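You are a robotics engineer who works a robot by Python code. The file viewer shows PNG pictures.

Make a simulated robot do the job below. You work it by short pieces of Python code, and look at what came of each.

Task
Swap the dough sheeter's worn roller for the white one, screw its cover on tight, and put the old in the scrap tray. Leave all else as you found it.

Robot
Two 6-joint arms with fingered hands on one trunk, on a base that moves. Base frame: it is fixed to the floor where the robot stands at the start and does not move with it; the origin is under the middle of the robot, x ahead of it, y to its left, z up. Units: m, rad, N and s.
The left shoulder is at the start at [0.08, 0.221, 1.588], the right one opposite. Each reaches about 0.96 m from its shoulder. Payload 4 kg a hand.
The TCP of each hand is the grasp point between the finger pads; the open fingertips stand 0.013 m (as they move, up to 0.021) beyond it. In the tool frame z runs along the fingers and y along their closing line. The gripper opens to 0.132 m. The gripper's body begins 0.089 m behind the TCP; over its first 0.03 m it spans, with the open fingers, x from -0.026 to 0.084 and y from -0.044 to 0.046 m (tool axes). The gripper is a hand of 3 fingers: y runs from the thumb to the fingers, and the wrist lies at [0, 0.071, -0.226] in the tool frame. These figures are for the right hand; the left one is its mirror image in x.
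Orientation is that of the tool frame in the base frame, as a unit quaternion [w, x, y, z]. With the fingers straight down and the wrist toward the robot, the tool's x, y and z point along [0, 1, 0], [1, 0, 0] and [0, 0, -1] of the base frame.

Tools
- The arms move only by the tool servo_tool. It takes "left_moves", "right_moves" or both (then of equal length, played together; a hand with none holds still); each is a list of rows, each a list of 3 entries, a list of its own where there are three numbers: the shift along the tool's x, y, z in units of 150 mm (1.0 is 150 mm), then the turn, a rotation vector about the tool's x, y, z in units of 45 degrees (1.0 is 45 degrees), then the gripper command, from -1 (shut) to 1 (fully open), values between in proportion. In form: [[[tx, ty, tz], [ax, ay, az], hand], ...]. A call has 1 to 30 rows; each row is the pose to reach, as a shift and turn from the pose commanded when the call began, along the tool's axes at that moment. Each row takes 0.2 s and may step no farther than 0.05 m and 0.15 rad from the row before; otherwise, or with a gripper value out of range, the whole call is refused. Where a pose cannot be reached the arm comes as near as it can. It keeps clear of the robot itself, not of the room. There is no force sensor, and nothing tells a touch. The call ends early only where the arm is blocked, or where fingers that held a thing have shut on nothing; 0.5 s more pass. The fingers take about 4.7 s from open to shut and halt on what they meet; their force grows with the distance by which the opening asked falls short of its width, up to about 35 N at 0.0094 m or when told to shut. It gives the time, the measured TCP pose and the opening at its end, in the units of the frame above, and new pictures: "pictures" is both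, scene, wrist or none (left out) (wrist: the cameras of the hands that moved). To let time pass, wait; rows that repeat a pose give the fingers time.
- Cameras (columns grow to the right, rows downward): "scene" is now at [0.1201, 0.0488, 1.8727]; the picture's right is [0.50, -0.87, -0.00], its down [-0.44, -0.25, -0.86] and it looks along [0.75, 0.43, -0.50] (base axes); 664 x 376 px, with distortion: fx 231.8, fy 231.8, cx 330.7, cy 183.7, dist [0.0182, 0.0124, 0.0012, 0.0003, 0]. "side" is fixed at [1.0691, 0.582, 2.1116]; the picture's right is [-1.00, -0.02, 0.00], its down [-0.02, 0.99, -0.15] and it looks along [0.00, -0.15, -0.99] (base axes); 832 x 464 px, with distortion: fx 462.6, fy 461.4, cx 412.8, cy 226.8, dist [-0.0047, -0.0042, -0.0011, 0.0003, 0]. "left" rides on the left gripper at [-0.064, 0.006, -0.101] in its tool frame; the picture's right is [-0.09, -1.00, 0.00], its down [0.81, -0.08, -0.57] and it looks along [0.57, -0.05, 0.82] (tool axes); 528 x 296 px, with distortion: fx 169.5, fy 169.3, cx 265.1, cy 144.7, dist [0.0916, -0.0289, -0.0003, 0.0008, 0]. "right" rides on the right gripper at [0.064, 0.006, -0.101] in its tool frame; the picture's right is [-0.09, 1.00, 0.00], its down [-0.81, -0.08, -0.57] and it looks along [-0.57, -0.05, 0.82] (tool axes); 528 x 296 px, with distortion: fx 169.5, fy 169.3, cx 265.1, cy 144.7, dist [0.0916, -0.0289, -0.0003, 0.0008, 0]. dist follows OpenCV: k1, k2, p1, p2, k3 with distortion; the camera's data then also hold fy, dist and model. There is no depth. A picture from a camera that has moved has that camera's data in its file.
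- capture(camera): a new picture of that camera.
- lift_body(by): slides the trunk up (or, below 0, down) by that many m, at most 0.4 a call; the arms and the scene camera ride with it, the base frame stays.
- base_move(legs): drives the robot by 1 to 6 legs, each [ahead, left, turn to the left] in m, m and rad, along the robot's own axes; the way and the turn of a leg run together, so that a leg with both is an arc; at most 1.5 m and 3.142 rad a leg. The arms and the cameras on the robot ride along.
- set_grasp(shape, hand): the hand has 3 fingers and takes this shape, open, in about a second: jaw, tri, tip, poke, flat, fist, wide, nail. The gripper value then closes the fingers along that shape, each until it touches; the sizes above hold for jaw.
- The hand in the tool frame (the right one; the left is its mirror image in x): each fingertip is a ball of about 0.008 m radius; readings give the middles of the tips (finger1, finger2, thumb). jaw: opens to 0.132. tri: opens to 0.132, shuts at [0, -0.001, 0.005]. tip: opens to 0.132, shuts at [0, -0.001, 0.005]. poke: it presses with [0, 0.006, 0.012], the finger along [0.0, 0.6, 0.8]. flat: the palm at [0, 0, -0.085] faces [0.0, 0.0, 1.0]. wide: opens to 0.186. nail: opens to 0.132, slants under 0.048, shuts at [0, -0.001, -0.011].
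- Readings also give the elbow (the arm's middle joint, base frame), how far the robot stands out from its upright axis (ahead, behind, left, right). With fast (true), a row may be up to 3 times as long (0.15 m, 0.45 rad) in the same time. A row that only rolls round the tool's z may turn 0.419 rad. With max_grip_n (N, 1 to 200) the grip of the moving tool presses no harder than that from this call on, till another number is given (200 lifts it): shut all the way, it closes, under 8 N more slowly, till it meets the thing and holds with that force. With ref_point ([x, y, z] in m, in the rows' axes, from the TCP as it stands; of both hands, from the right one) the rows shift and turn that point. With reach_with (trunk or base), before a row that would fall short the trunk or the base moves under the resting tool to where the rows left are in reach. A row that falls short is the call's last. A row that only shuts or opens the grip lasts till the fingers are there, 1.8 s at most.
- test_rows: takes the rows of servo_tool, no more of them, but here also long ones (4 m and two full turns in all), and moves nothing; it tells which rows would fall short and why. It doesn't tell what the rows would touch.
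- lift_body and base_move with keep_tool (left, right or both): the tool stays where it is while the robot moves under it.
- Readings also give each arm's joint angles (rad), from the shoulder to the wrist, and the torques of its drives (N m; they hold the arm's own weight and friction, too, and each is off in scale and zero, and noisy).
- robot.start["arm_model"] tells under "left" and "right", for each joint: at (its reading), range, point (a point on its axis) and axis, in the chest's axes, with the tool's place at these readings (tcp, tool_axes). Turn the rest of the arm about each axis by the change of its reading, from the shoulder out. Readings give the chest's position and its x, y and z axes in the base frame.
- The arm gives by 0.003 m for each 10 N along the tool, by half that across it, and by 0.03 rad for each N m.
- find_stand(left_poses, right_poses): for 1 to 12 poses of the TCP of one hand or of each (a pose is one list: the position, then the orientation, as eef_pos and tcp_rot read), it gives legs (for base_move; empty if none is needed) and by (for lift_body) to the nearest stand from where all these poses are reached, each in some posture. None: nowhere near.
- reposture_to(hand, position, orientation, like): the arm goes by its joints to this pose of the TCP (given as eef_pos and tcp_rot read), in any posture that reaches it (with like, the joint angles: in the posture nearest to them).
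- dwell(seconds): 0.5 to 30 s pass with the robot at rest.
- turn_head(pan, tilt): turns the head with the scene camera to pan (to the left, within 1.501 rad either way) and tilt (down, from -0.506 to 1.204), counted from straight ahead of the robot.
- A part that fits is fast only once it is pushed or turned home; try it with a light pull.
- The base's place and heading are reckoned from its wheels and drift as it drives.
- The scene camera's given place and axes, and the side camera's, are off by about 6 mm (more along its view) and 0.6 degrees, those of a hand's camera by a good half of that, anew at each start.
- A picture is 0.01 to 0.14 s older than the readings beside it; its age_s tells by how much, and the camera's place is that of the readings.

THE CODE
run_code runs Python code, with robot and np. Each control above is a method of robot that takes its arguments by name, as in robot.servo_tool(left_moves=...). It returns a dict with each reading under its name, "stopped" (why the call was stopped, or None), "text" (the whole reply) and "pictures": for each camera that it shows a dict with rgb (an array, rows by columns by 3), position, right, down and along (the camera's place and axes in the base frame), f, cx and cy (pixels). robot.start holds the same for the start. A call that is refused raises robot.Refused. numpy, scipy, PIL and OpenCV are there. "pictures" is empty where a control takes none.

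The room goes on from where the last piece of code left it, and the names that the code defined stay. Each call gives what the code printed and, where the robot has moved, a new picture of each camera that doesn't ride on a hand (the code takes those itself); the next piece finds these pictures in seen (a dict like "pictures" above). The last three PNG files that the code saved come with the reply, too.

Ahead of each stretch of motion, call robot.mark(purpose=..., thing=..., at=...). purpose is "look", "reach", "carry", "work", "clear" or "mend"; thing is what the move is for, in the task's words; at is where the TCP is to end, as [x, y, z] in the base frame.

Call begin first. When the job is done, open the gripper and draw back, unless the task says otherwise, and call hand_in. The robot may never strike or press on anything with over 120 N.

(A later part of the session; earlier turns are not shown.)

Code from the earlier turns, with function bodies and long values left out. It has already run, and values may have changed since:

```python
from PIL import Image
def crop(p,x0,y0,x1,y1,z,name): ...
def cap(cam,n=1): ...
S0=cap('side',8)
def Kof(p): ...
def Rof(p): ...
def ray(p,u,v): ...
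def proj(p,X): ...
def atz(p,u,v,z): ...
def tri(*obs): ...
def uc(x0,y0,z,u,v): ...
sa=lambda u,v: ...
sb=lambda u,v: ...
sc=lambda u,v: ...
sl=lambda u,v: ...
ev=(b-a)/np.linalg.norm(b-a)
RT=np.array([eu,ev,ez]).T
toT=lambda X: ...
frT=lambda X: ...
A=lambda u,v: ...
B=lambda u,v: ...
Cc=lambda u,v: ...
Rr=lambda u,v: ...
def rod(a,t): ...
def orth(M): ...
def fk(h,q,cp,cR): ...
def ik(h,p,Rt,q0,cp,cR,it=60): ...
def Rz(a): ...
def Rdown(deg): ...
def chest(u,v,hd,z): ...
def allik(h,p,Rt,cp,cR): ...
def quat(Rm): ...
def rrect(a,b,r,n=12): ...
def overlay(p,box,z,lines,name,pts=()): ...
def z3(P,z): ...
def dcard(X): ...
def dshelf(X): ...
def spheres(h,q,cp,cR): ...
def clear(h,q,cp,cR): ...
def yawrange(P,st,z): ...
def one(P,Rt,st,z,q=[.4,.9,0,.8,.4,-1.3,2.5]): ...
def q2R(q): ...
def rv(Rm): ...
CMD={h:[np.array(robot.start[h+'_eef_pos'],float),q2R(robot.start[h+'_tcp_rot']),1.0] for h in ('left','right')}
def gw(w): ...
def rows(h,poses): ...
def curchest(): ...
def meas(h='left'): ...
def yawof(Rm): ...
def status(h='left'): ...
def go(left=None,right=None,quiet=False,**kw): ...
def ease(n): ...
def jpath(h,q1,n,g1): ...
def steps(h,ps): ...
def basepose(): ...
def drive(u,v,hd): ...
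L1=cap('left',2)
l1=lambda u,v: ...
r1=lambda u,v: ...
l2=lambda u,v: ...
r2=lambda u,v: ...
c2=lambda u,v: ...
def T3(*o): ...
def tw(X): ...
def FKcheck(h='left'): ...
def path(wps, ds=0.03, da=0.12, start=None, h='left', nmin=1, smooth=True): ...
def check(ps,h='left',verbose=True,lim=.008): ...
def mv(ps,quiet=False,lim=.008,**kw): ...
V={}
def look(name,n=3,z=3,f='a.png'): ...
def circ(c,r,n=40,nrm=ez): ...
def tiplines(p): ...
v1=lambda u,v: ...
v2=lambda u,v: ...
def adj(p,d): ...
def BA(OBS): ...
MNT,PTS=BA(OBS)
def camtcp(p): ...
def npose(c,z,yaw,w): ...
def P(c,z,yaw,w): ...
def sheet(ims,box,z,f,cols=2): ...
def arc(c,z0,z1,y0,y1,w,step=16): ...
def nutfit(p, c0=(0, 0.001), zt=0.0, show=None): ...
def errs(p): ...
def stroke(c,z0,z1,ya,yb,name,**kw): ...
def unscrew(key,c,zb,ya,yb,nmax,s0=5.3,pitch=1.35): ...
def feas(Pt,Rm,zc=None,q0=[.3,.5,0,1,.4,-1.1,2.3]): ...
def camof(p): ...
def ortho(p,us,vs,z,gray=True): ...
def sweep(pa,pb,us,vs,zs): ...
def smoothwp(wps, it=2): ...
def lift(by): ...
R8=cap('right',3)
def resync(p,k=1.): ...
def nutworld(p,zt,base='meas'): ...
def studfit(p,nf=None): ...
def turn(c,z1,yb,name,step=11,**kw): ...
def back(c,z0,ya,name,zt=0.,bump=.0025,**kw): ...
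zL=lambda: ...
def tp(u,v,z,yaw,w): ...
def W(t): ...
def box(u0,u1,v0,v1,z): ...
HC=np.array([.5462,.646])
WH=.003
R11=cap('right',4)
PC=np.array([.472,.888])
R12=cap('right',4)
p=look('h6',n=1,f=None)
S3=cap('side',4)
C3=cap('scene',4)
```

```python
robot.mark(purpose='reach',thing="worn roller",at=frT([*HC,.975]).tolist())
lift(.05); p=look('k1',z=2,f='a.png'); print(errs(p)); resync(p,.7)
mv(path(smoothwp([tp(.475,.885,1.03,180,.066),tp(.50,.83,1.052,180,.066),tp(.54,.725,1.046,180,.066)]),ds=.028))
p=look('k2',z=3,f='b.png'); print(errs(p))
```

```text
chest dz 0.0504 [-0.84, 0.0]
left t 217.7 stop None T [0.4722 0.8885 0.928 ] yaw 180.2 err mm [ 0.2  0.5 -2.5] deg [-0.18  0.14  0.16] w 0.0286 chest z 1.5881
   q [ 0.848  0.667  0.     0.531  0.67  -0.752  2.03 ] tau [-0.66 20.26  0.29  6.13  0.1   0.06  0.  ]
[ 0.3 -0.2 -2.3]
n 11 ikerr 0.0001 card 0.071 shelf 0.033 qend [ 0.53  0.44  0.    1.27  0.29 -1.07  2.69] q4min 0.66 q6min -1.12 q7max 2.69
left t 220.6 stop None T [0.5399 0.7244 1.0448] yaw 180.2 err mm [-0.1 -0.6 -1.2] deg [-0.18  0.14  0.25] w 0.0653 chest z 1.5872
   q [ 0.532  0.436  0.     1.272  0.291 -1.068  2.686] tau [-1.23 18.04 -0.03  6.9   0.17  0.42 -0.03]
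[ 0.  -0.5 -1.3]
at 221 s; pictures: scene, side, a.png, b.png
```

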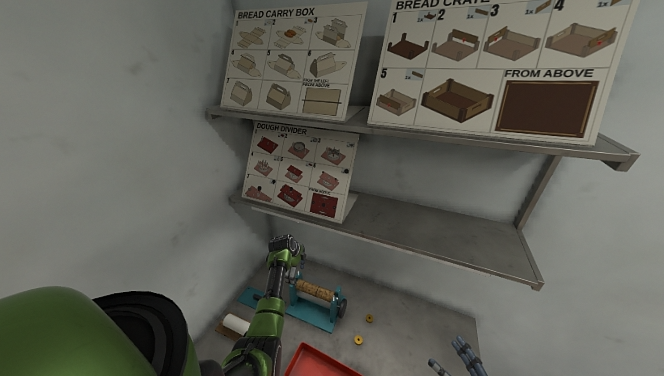

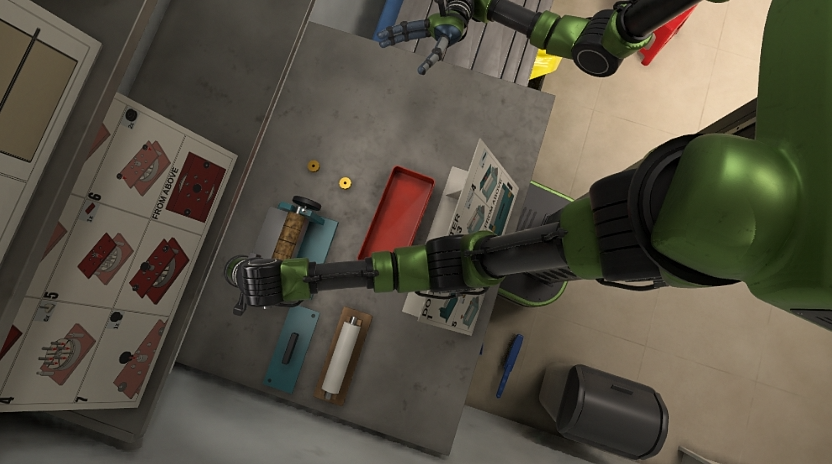

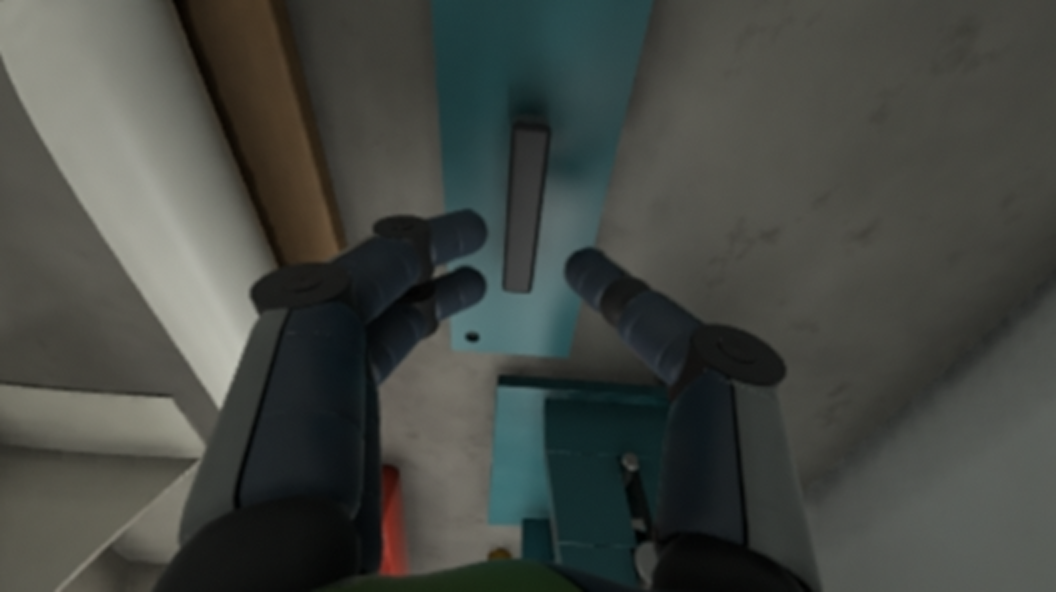

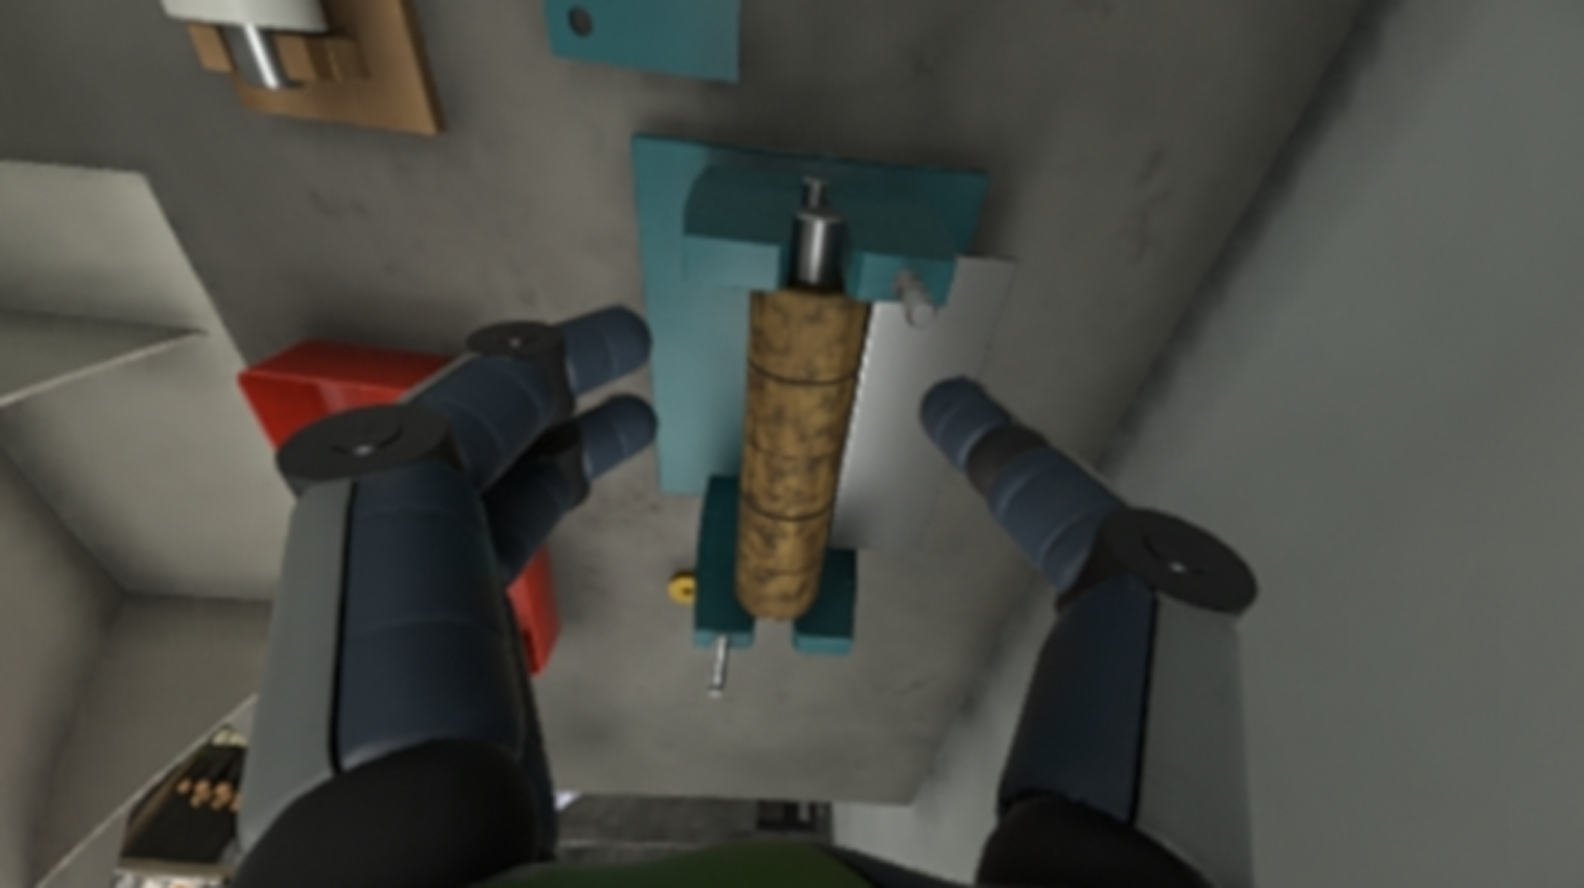

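```python
mv(path(smoothwp([tp(.546,.66,1.044,180,.064),tp(.5465,.6465,1.012,180,.064)]),ds=.022))
p=look('k3',f=None); print(errs(p))
def cyl(c,r,half,cam,ax=(0,1,0),col=(255,0,0)):
    c=frT(c); a=RT@np.array(ax,float); d=cam['position']-c; d-=a*(d@a); D=np.linalg.norm(d); d/=D; n=np.cross(a,d); k=r/D
    out=[(circ(c+s*half*a,r,nrm=a),col) for s in (-1,1)]
    for s in (-1,1):
        o=r*(k*d+s*np.sqrt(1-k*k)*n); out.append((np.linspace(c+o-half*a,c+o+half*a,6),col))
    return out
def rollerlines(c,cam,ax=(0,1,0),r=.02,half=.085): return cyl(c,r,half,cam,ax)+cyl(c,.008,.107,cam,ax,(255,255,0))
RC=np.array([.5463,.6465,.972])
R13=adj(cap('right',4),MNT['right'])
ims=[overlay(camof(V[k]),(200,0,350,240),4,rollerlines(RC,camof(V[k])),'t.png') for k in ('k2','k3')]
Image.fromarray(np.hstack(ims)).save('a.png')
overlay(R13,(235,110,315,190),11,rollerlines(RC,R13),'b.png')
c3=adj(C3,MNT['scene']); overlay(c3,(275,255,365,330),11,rollerlines(RC,c3),'c.png');
```

```text
n 6 ikerr 0.0001 card 0.060 shelf 0.031 qend [ 0.39  0.38  0.    1.26  0.2  -0.97  2.83] q4min 1.26 q6min -1.07 q7max 2.83
left t 223.1 stop None T [0.5446 0.6459 1.0108] yaw 180.2 err mm [-1.9 -0.6 -1.2] deg [-0.25  0.04  0.16] w 0.0638 chest z 1.5872
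   q [ 0.391  0.374  0.     1.271  0.202 -0.97   2.829] tau [-1.45 17.14  0.47  6.87 -0.05  0.45  0.  ]
[-2.1 -0.2 -1.2]
at 223 s; pictures: scene, side, a.png, b.png, c.png
```

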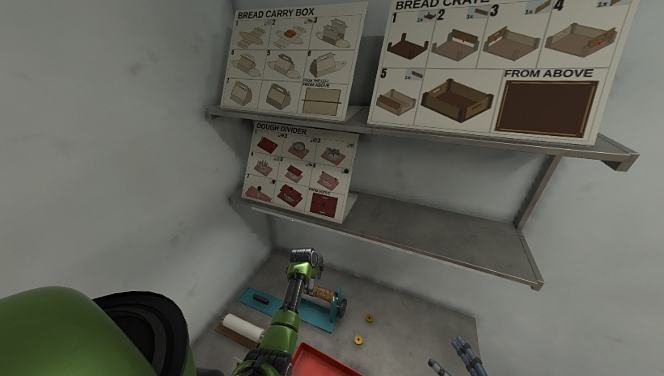

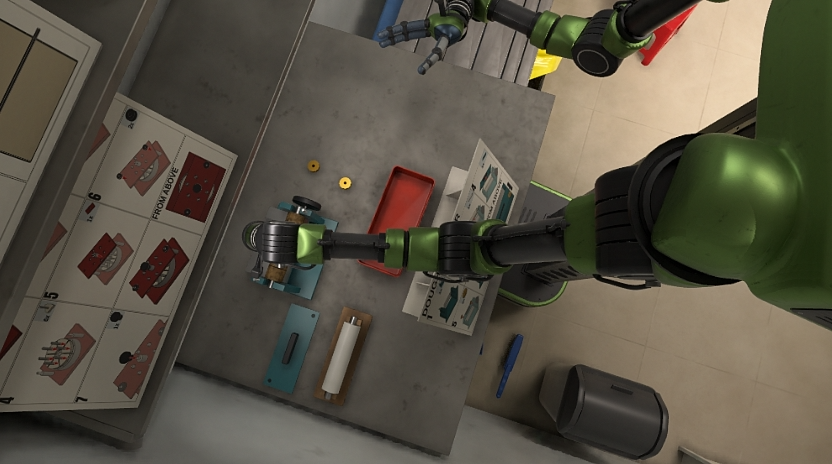

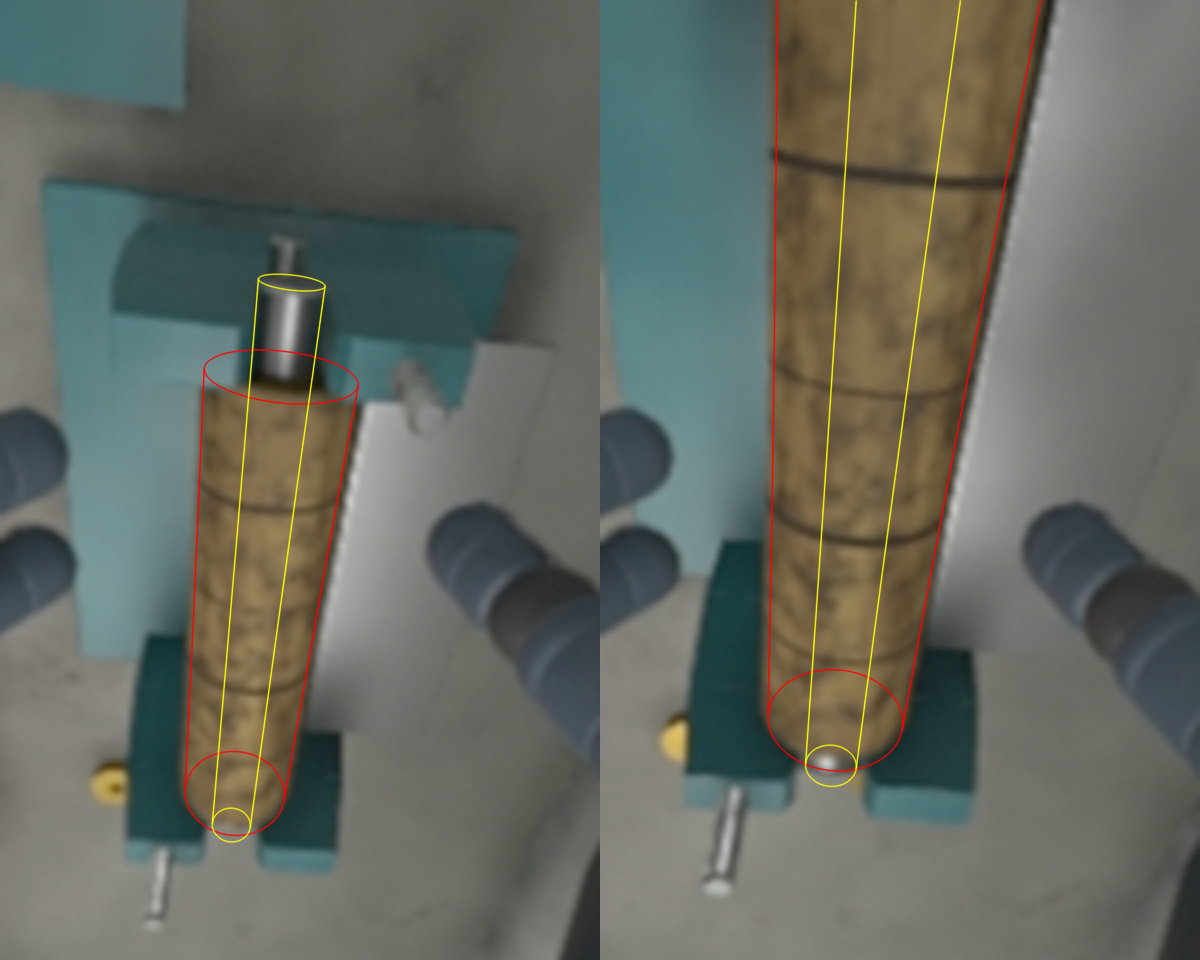

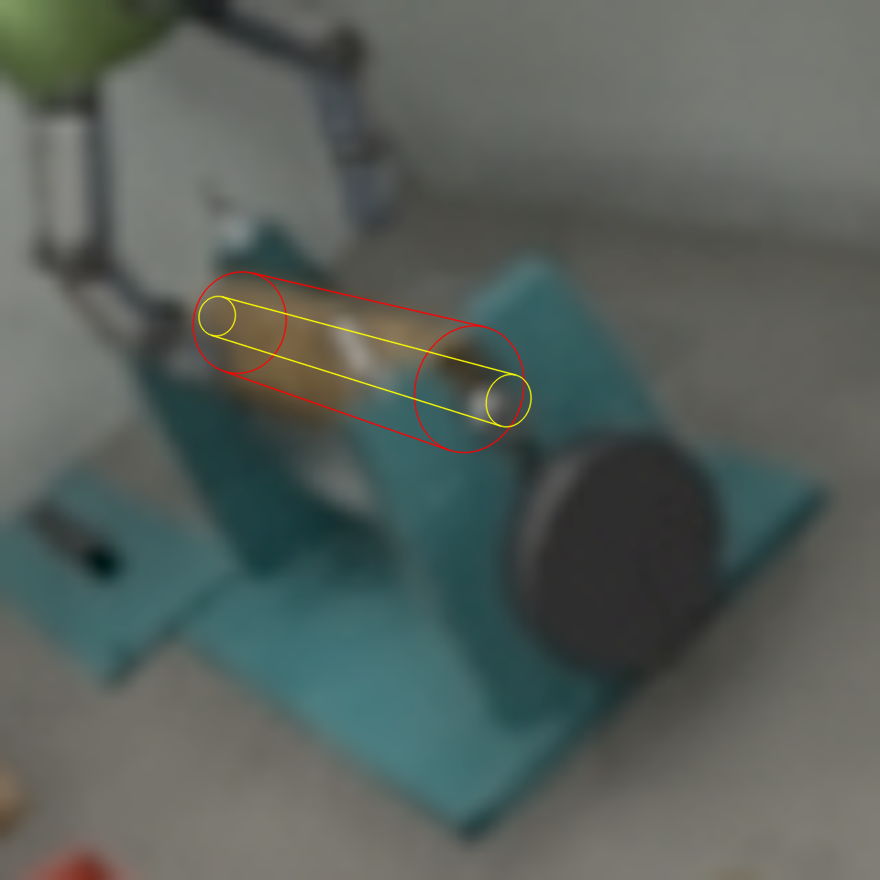

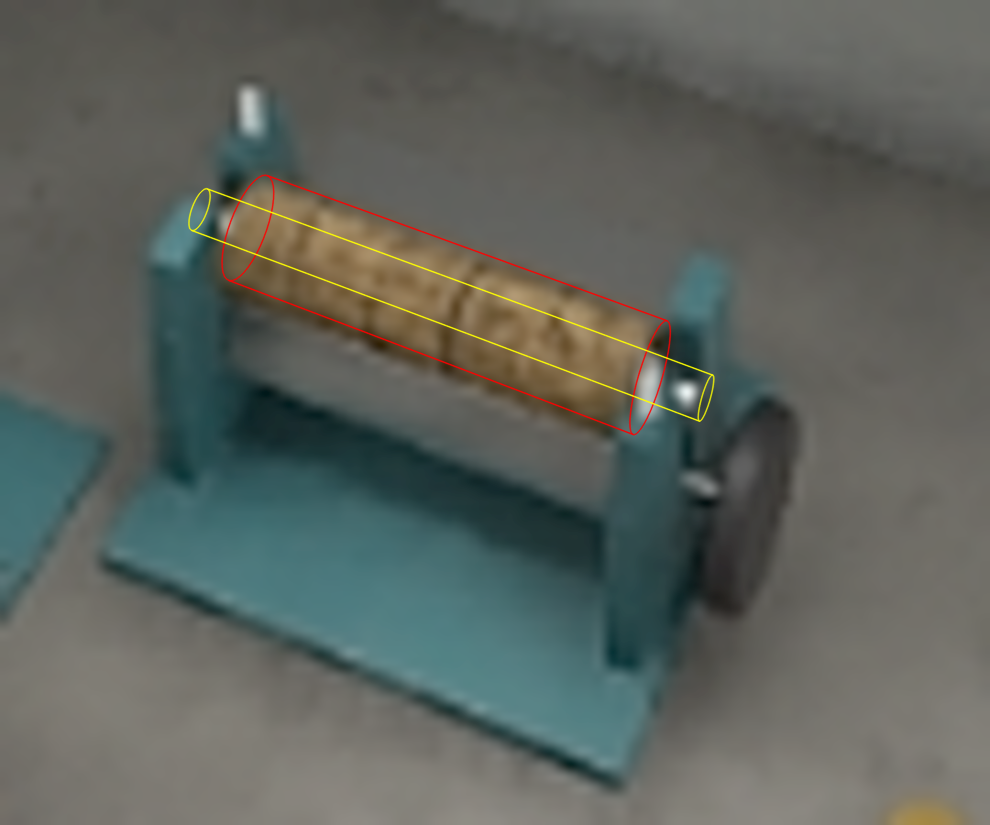

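```python
def ob(k,z,u,v): return (camof(V[k]),*uc(0,0,z,u,v))
print('chute BL',T3(ob('v3',2,573,67),ob('k2',3,1016,263),ob('v2',3,137,126)))
def atv(o,v):
    a,d=ray(*o); a=toT(a); d=d@RT; return a+d*(v-a[1])/d[1]
print('chute FR',atv(ob('v3',2,795,254),.563),'BR',atv(ob('v3',2,869,171),.563))
print('white journal end R',T3(ob('k2',3,276,82),ob('L2',2,371,93),ob('v2',3,602,603),(adj(S0,MNT['side']),*sa(620,740)[1:])))
WCc=np.array([.334,.870,.895])
ims=[overlay(camof(V[k]),b,4,rollerlines(WCc,camof(V[k]),r=.0205),'t.png') for k,b in (('k2',(30,0,180,75)),('L2',(90,0,240,75)),('v1',(0,75,150,150)),('g1',(0,140,150,215)),('v3',(90,135,240,210)),('v2',(120,160,270,235)))]
Image.fromarray(np.vstack([np.hstack(ims[i:i+2]) for i in (0,2,4)])).save('a.png')
s0=adj(S0,MNT['side']); overlay(s0,(305,300,385,410),8,rollerlines(WCc,s0,r=.0205),'b.png')
overlay(camof(V['k1']),(0,0,200,240),4,rollerlines(WCc,camof(V['k1']),r=.0205),'c.png');
```

```text
chute BL (array([0.6306, 0.7331, 0.9346]), [0.0003, 0.0002, 0.0005])
chute FR [0.5779 0.563  0.9393] BR [0.6309 0.563  0.9388]
white journal end R (array([0.3355, 0.7619, 0.899 ]), [0.0025, 0.0021, 0.0025, 0.0026])
at 223 s; pictures: a.png, b.png, c.png
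```

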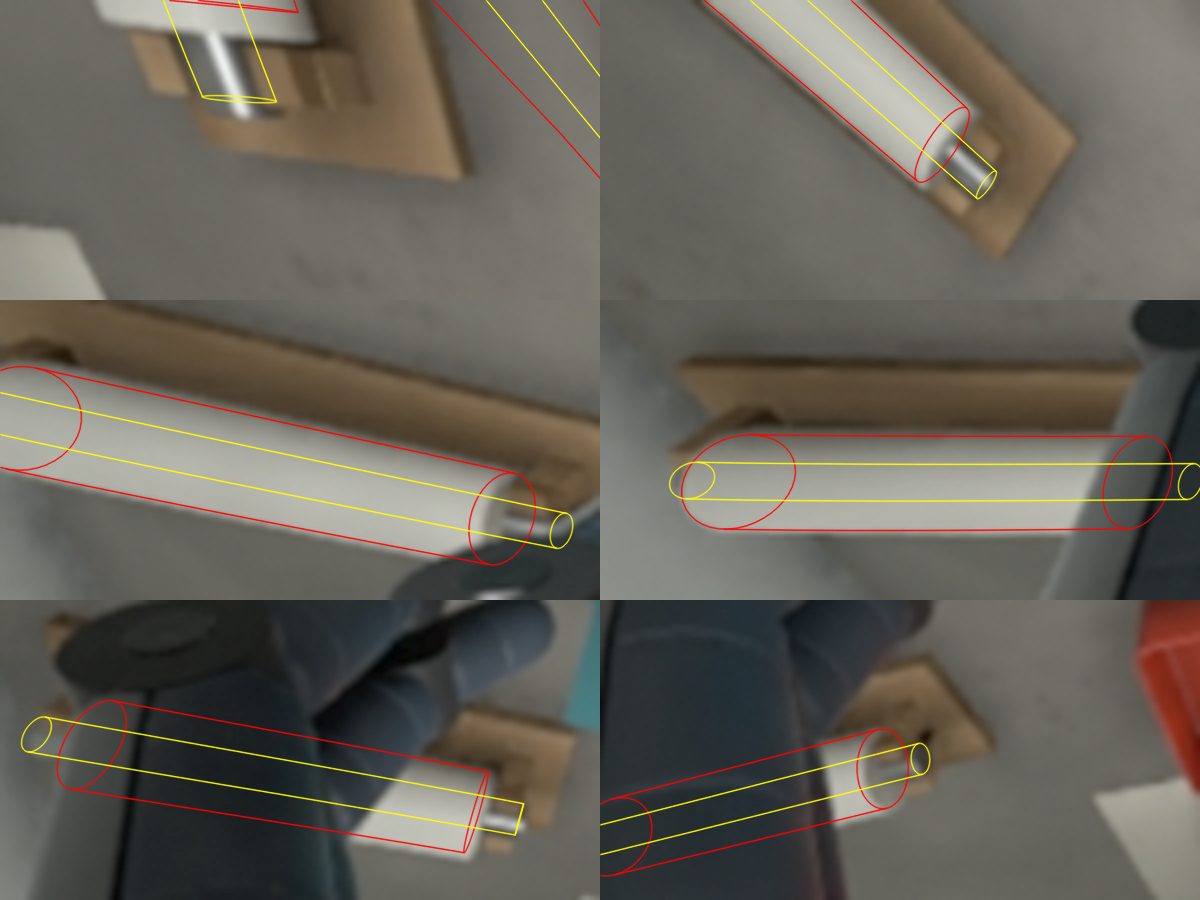

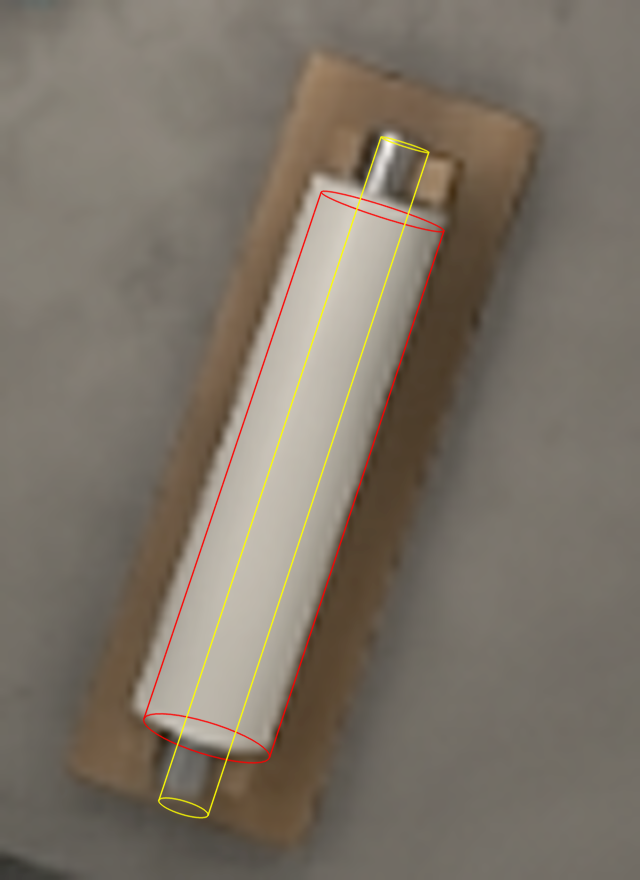

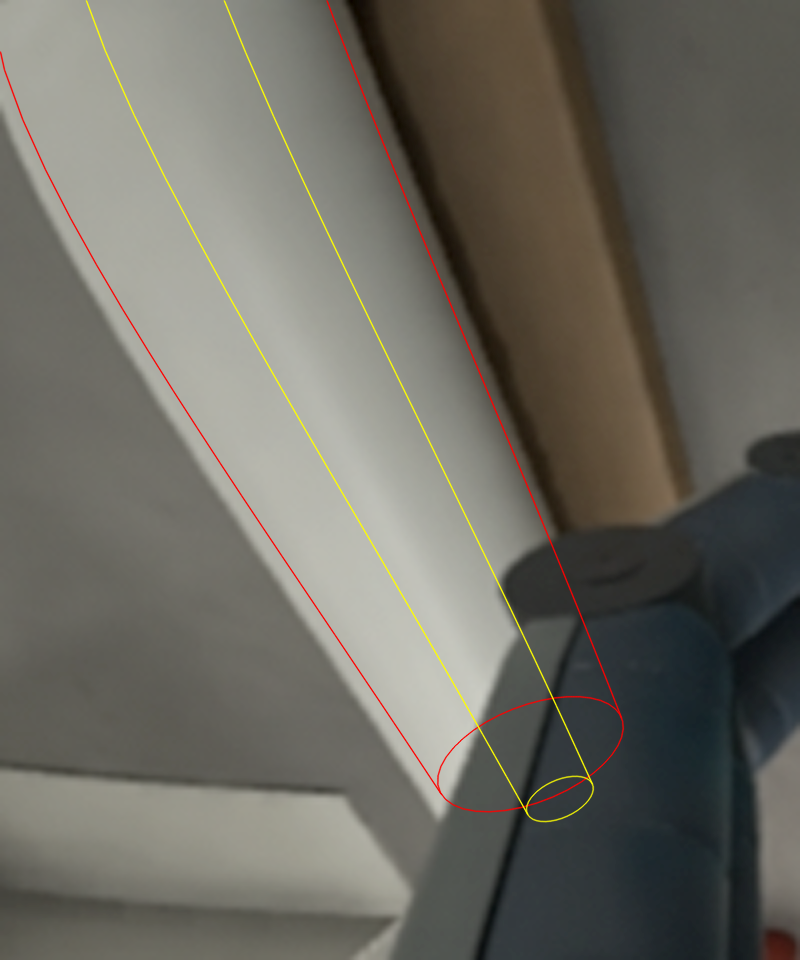

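```python
resync(V['k3'],.6)
RC=np.array([.5459,.6465,.968]); WR=.030
mv(path([tp(RC[0],RC[1],.970,180,.06)],ds=.012)+[W(tp(RC[0],RC[1],.970,180,WR))],max_grip_n=25)
p=look('k4',f=None); print(errs(p),p['tips'])
robot.mark(purpose='carry',thing="worn roller",at=frT([.52,.27,.884]).tolist())
mv(path([tp(RC[0],RC[1],1.048,180,WR)],ds=.012))
p=look('k5',f=None); print(errs(p),p['tips'])
ims=[overlay(camof(V[k]),(190,0,350,260),4,rollerlines(RC+[0,0,dz],camof(V[k]),r=.022,half=.086),'t.png') for k,dz in (('k4',0),('k5',.078))]
Image.fromarray(np.hstack(ims)).save('a.png'); R14=cap('right',3); sheet([R14],(215,80,325,190),9,'b.png',1)
```

```text
n 6 ikerr 0.0001 card 0.052 shelf 0.059 qend [ 0.39  0.39  0.    1.12  0.22 -0.85  2.79] q4min 1.12 q6min -0.96 q7max 2.82
left t 225.5 stop None T [0.5471 0.6463 0.9695] yaw 180.2 err mm [ 1.2 -0.2 -0.5] deg [-0.25  0.04  0.16] w 0.0403 chest z 1.5879
   q [ 0.391  0.389  0.     1.124  0.225 -0.843  2.794] tau [-0.86 16.49  0.11  7.28 -0.06 -0.01 -0.05]
[ 0.2 -0.3 -0.1] [[-0.0111  0.0266  0.005 ]
 [ 0.0118  0.0277  0.005 ]
 [-0.0004 -0.0276  0.0028]]
n 8 ikerr 0.0001 card 0.053 shelf 0.027 qend [ 0.39  0.37  0.    1.38  0.19 -1.08  2.85] q4min 1.15 q6min -1.08 q7max 2.85
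left t 227.6 stop None T [0.5495 0.6478 1.0478] yaw 180.2 err mm [ 3.6  1.3 -0.2] deg [-0.18  0.14  0.16] w 0.0393 chest z 1.5869
   q [ 0.391  0.384  0.     1.36   0.192 -1.068  2.85 ] tau [-0.63 19.73  0.23  8.7   0.12  0.61 -0.02]
[ 2.7  1.6 -0.1] [[-0.0111  0.0266  0.005 ]
 [ 0.0118  0.0277  0.005 ]
 [-0.0004 -0.0276  0.0028]]
at 228 s; pictures: scene, side, t.png, a.png, b.png
```

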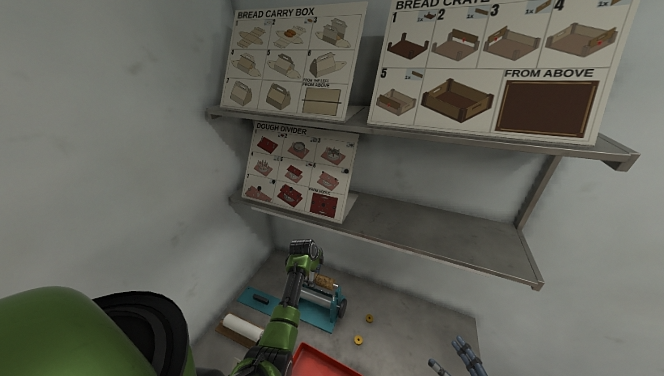

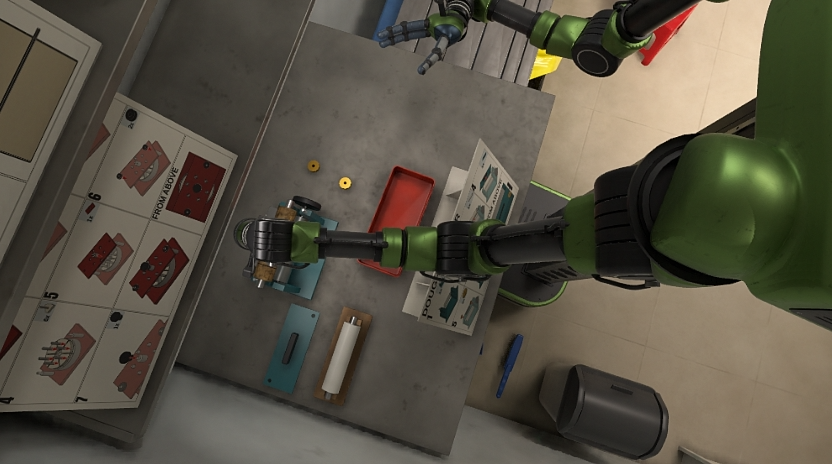

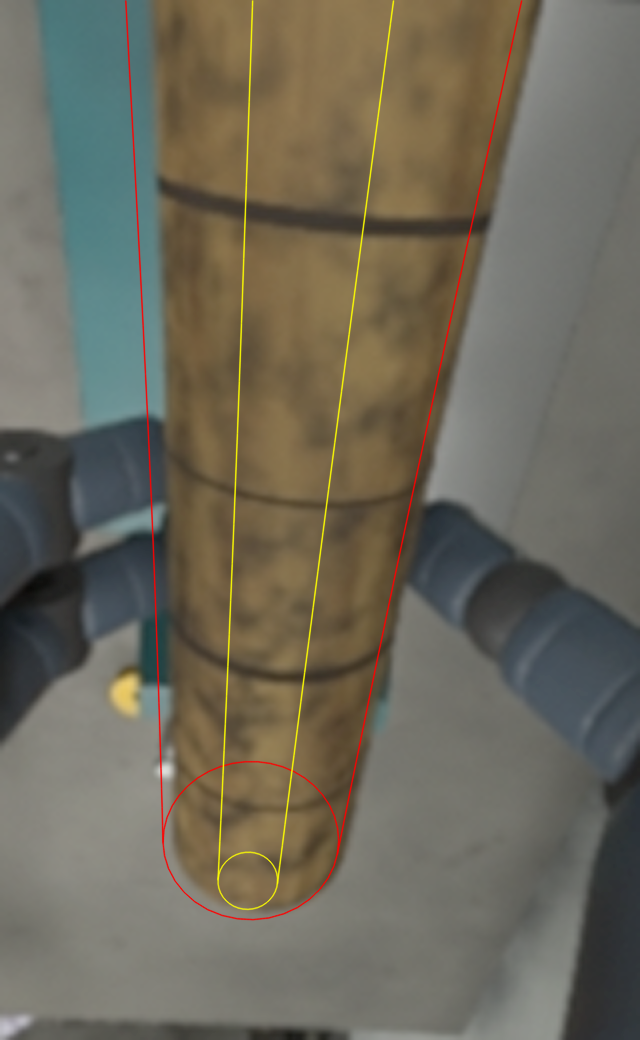

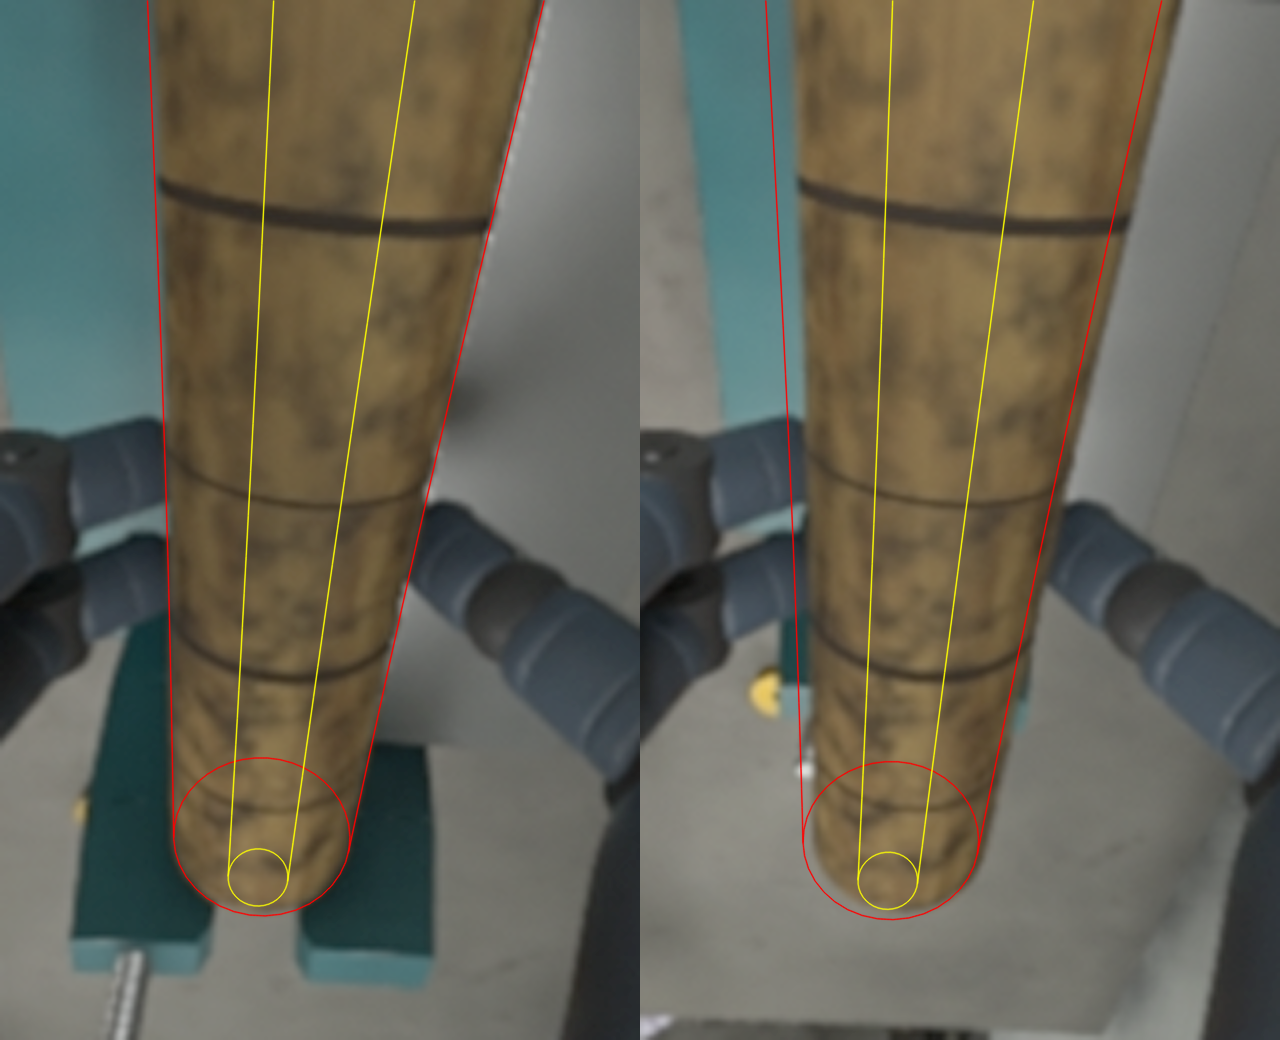

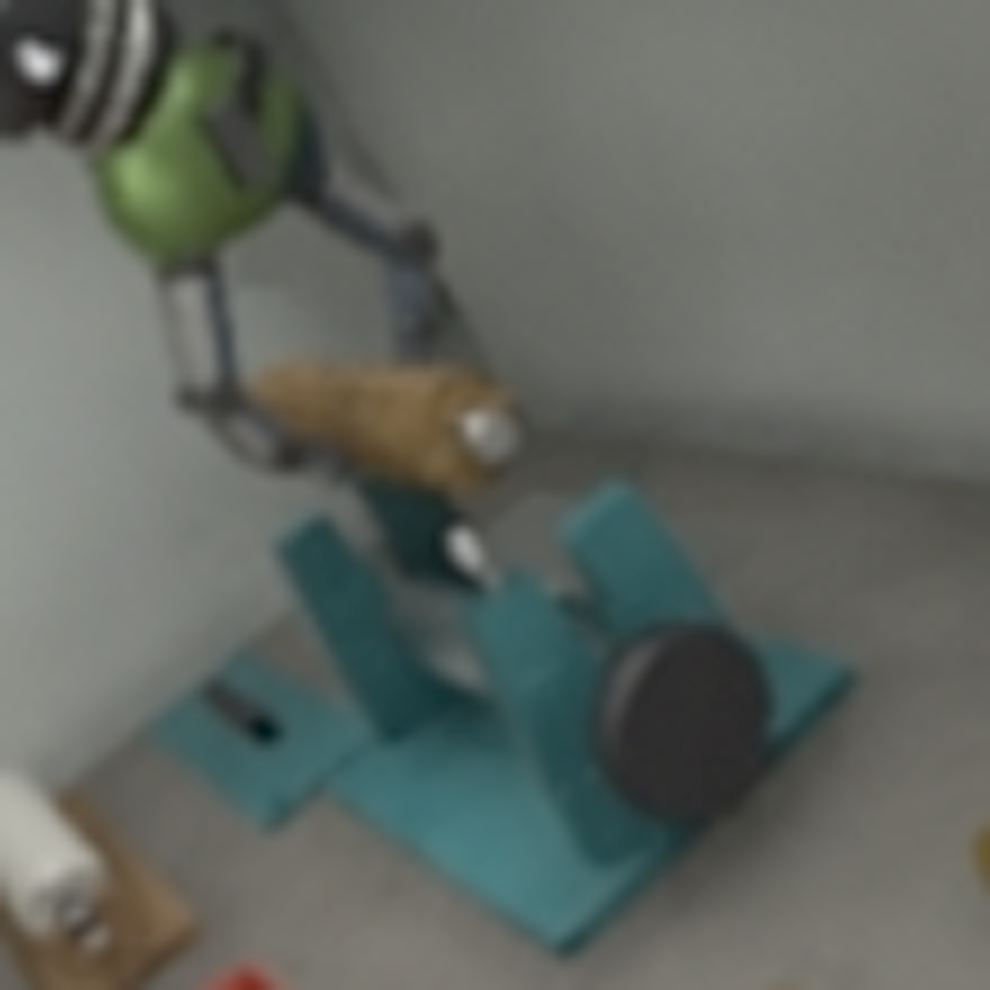

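```python
PO=np.array([.51,.255]); YO=146
ps=path(smoothwp([tp(.545,.64,1.058,179,WR),tp(.535,.50,1.058,160,WR),tp(.53,.38,1.05,152,WR),tp(*PO,.98,YO,WR),tp(*PO,.892,YO,WR)]),ds=.028)
check(ps); t=robot.test_rows(left_moves=rows('left',ps)); print(t['text'].split('\n')[0])
assert t['text'].startswith('every')
mv(ps); p=look('k6',z=2,f='a.png'); print(errs(p))
```

```text
n 19 ikerr 0.0000 card 0.050 shelf 0.023 qend [-0.3   0.52  0.    0.68  0.21 -0.52  2.83] q4min 0.68 q6min -1.15 q7max 2.91
every row is in reach
n 19 ikerr 0.0000 card 0.050 shelf 0.023 qend [-0.3   0.52  0.    0.68  0.21 -0.52  2.83] q4min 0.68 q6min -1.15 q7max 2.91
left t 232.4 stop None T [0.5138 0.2553 0.8931] yaw 146.3 err mm [3.8 0.3 1.1] deg [-0.16  0.02  0.34] w 0.0391 chest z 1.5869
   q [-0.298  0.532  0.     0.656  0.218 -0.503  2.826] tau [-0.83 20.73 -0.02  7.34 -0.06  0.59  0.01]
[ 3.9 -0.3  0.9]
at 232 s; pictures: scene, side, a.png
```

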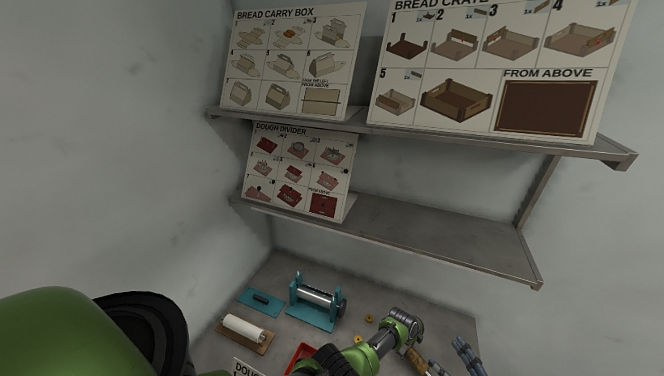

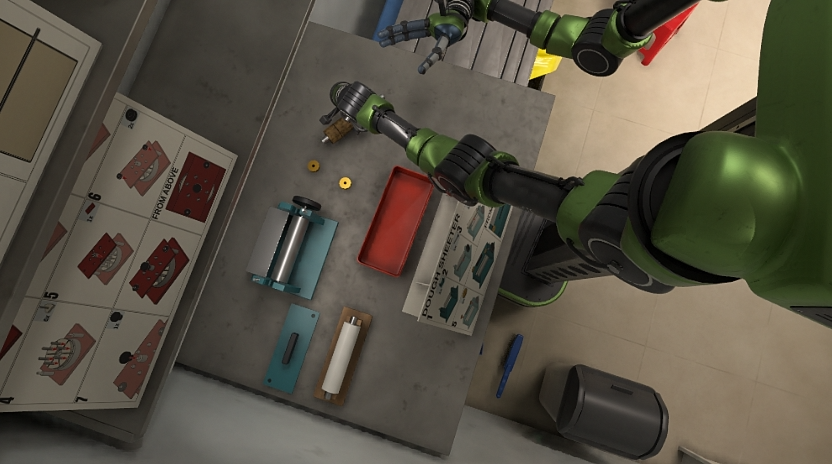

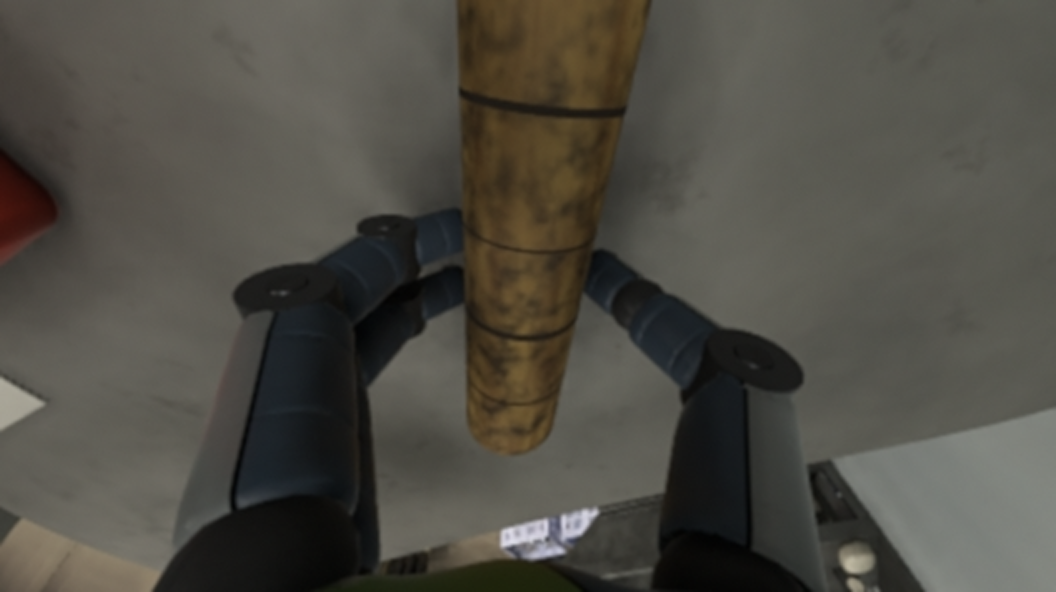

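```python
resync(V['k6']); PO=toT(CMD['left'][0])[:2]
mv(path([tp(*PO,.8808,YO,WR)],ds=.004)); p=look('k7',f=None); print(errs(p))
robot.mark(purpose='clear',thing="worn roller",at=frT([*PO,.881]).tolist())
mv([W(tp(*PO,.8808,YO,.052))]); p=look('k8',n=1,f=None); print(errs(p))
import time; time.sleep(2); p=look('k9',n=1,f=None)
sheet([V['k7'],V['k8'],V['k9']],(200,0,340,240),4,'a.png',3)
```

```text
n 5 ikerr 0.0001 card 0.064 shelf 0.170 qend [-0.3   0.58  0.    0.52  0.26 -0.43  2.78] q4min 0.52 q6min -0.49 q7max 2.81
left t 233.9 stop None T [0.5143 0.2548 0.8836] yaw 146.3 err mm [0.4 0.1 2.8] deg [-0.16  0.02  0.34] w 0.0387 chest z 1.5881
   q [-0.298  0.572  0.     0.55   0.246 -0.44   2.794] tau [-1.33 18.74 -0.03  4.96 -0.05  0.84 -0.09]
[-0.6 -0.2  2.9]
n 1 ikerr 0.0000 card 0.072 shelf 0.180 qend [-0.3   0.59  0.    0.51  0.27 -0.42  2.77] q4min 0.51 q6min -0.42 q7max 2.77
left t 235.3 stop None T [0.5132 0.2559 0.88  ] yaw 146.3 err mm [-0.8  1.2 -0.8] deg [-0.09 -0.07  0.34] w 0.0511 chest z 1.5873
   q [-0.297  0.578  0.     0.529  0.257 -0.424  2.784] tau [-1.06 19.51 -0.02  5.41  0.06  0.48 -0.1 ]
[-0.8  1.  -1.4]
at 235 s; pictures: scene, side, a.png
```

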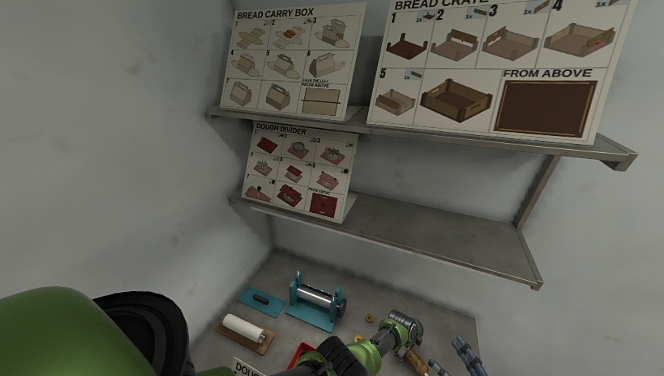

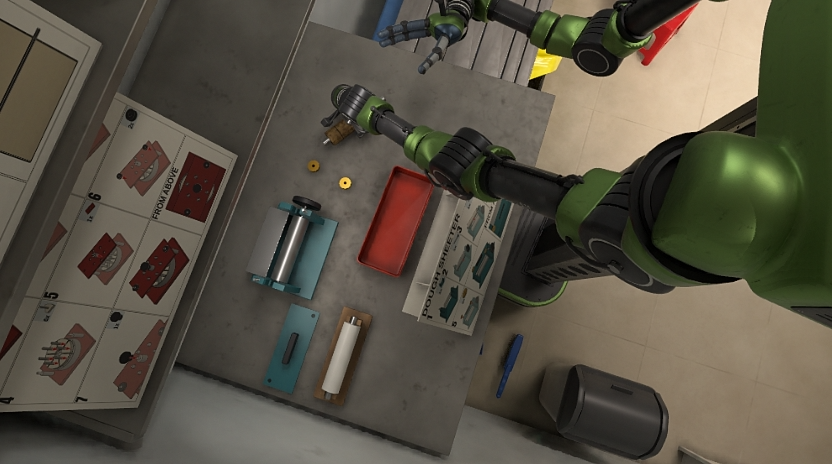

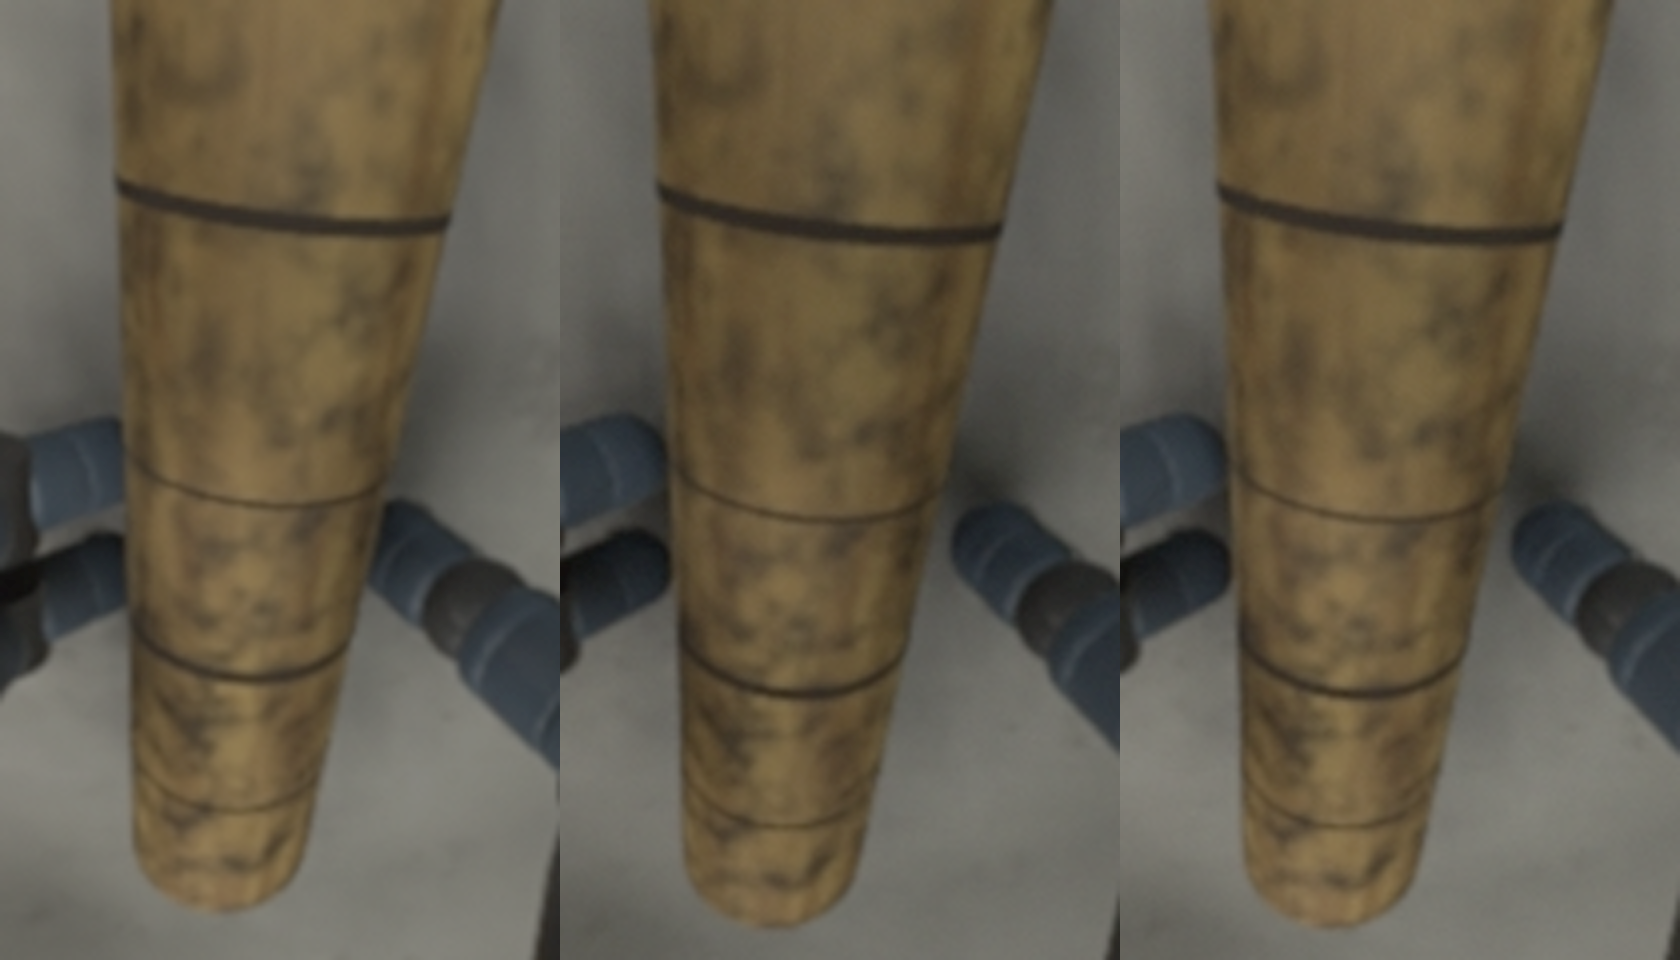

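```python
WCc=np.array([.334,.867,.896])
def Rt_(yaw,th): return rod(ev,np.radians(th))@Rdown(yaw)
for th in (0,8,12,16,20): print(th,feas(WCc,Rt_(180,th),q0=[.8,.3,0,1.2,.6,-1,2.1]),'|',feas(WCc+[0,0,.06],Rt_(180,th),q0=[.8,.3,0,1.2,.6,-1,2.1]))
print('card TL',T3((adj(L1,MNT['left']),*l1(103,141)[1:]),(adj(R8,MNT['right']),*uc(0,0,3,397,479)),(adj(S0,MNT['side']),*sb(140,978)[1:])))
print('card TR',T3(ob('L2',2,592,543),(adj(S0,MNT['side']),*sb(451,66)[1:])))
```

```text
0 q4 1.10 q6 -0.98 q7 1.99 card 0.004 shelf 0.288 | q4 1.34 q6 -1.13 q7 2.12 card 0.024 shelf 0.256
8 q4 1.03 q6 -1.01 q7 2.12 card 0.002 shelf 0.257 | q4 1.28 q6 -1.19 q7 2.22 card 0.024 shelf 0.224
12 q4 0.99 q6 -1.03 q7 2.17 card 0.007 shelf 0.243 | q4 1.24 q6 -1.21 q7 2.26 card 0.026 shelf 0.209
16 q4 0.93 q6 -1.04 q7 2.22 card 0.013 shelf 0.230 | q4 1.19 q6 -1.24 q7 2.30 card 0.027 shelf 0.194
20 q4 0.85 q6 -1.05 q7 2.27 card 0.019 shelf 0.219 | q4 1.13 q6 -1.26 q7 2.33 card 0.030 shelf 0.180
card TL (array([0.1843, 0.7119, 1.1251]), [0.0021, 0.002, 0.0005])
card TR (array([0.1735, 0.2939, 1.1242]), [0.0004, 0.0004])
at 235 s; pictures: none, as the robot has not moved
```

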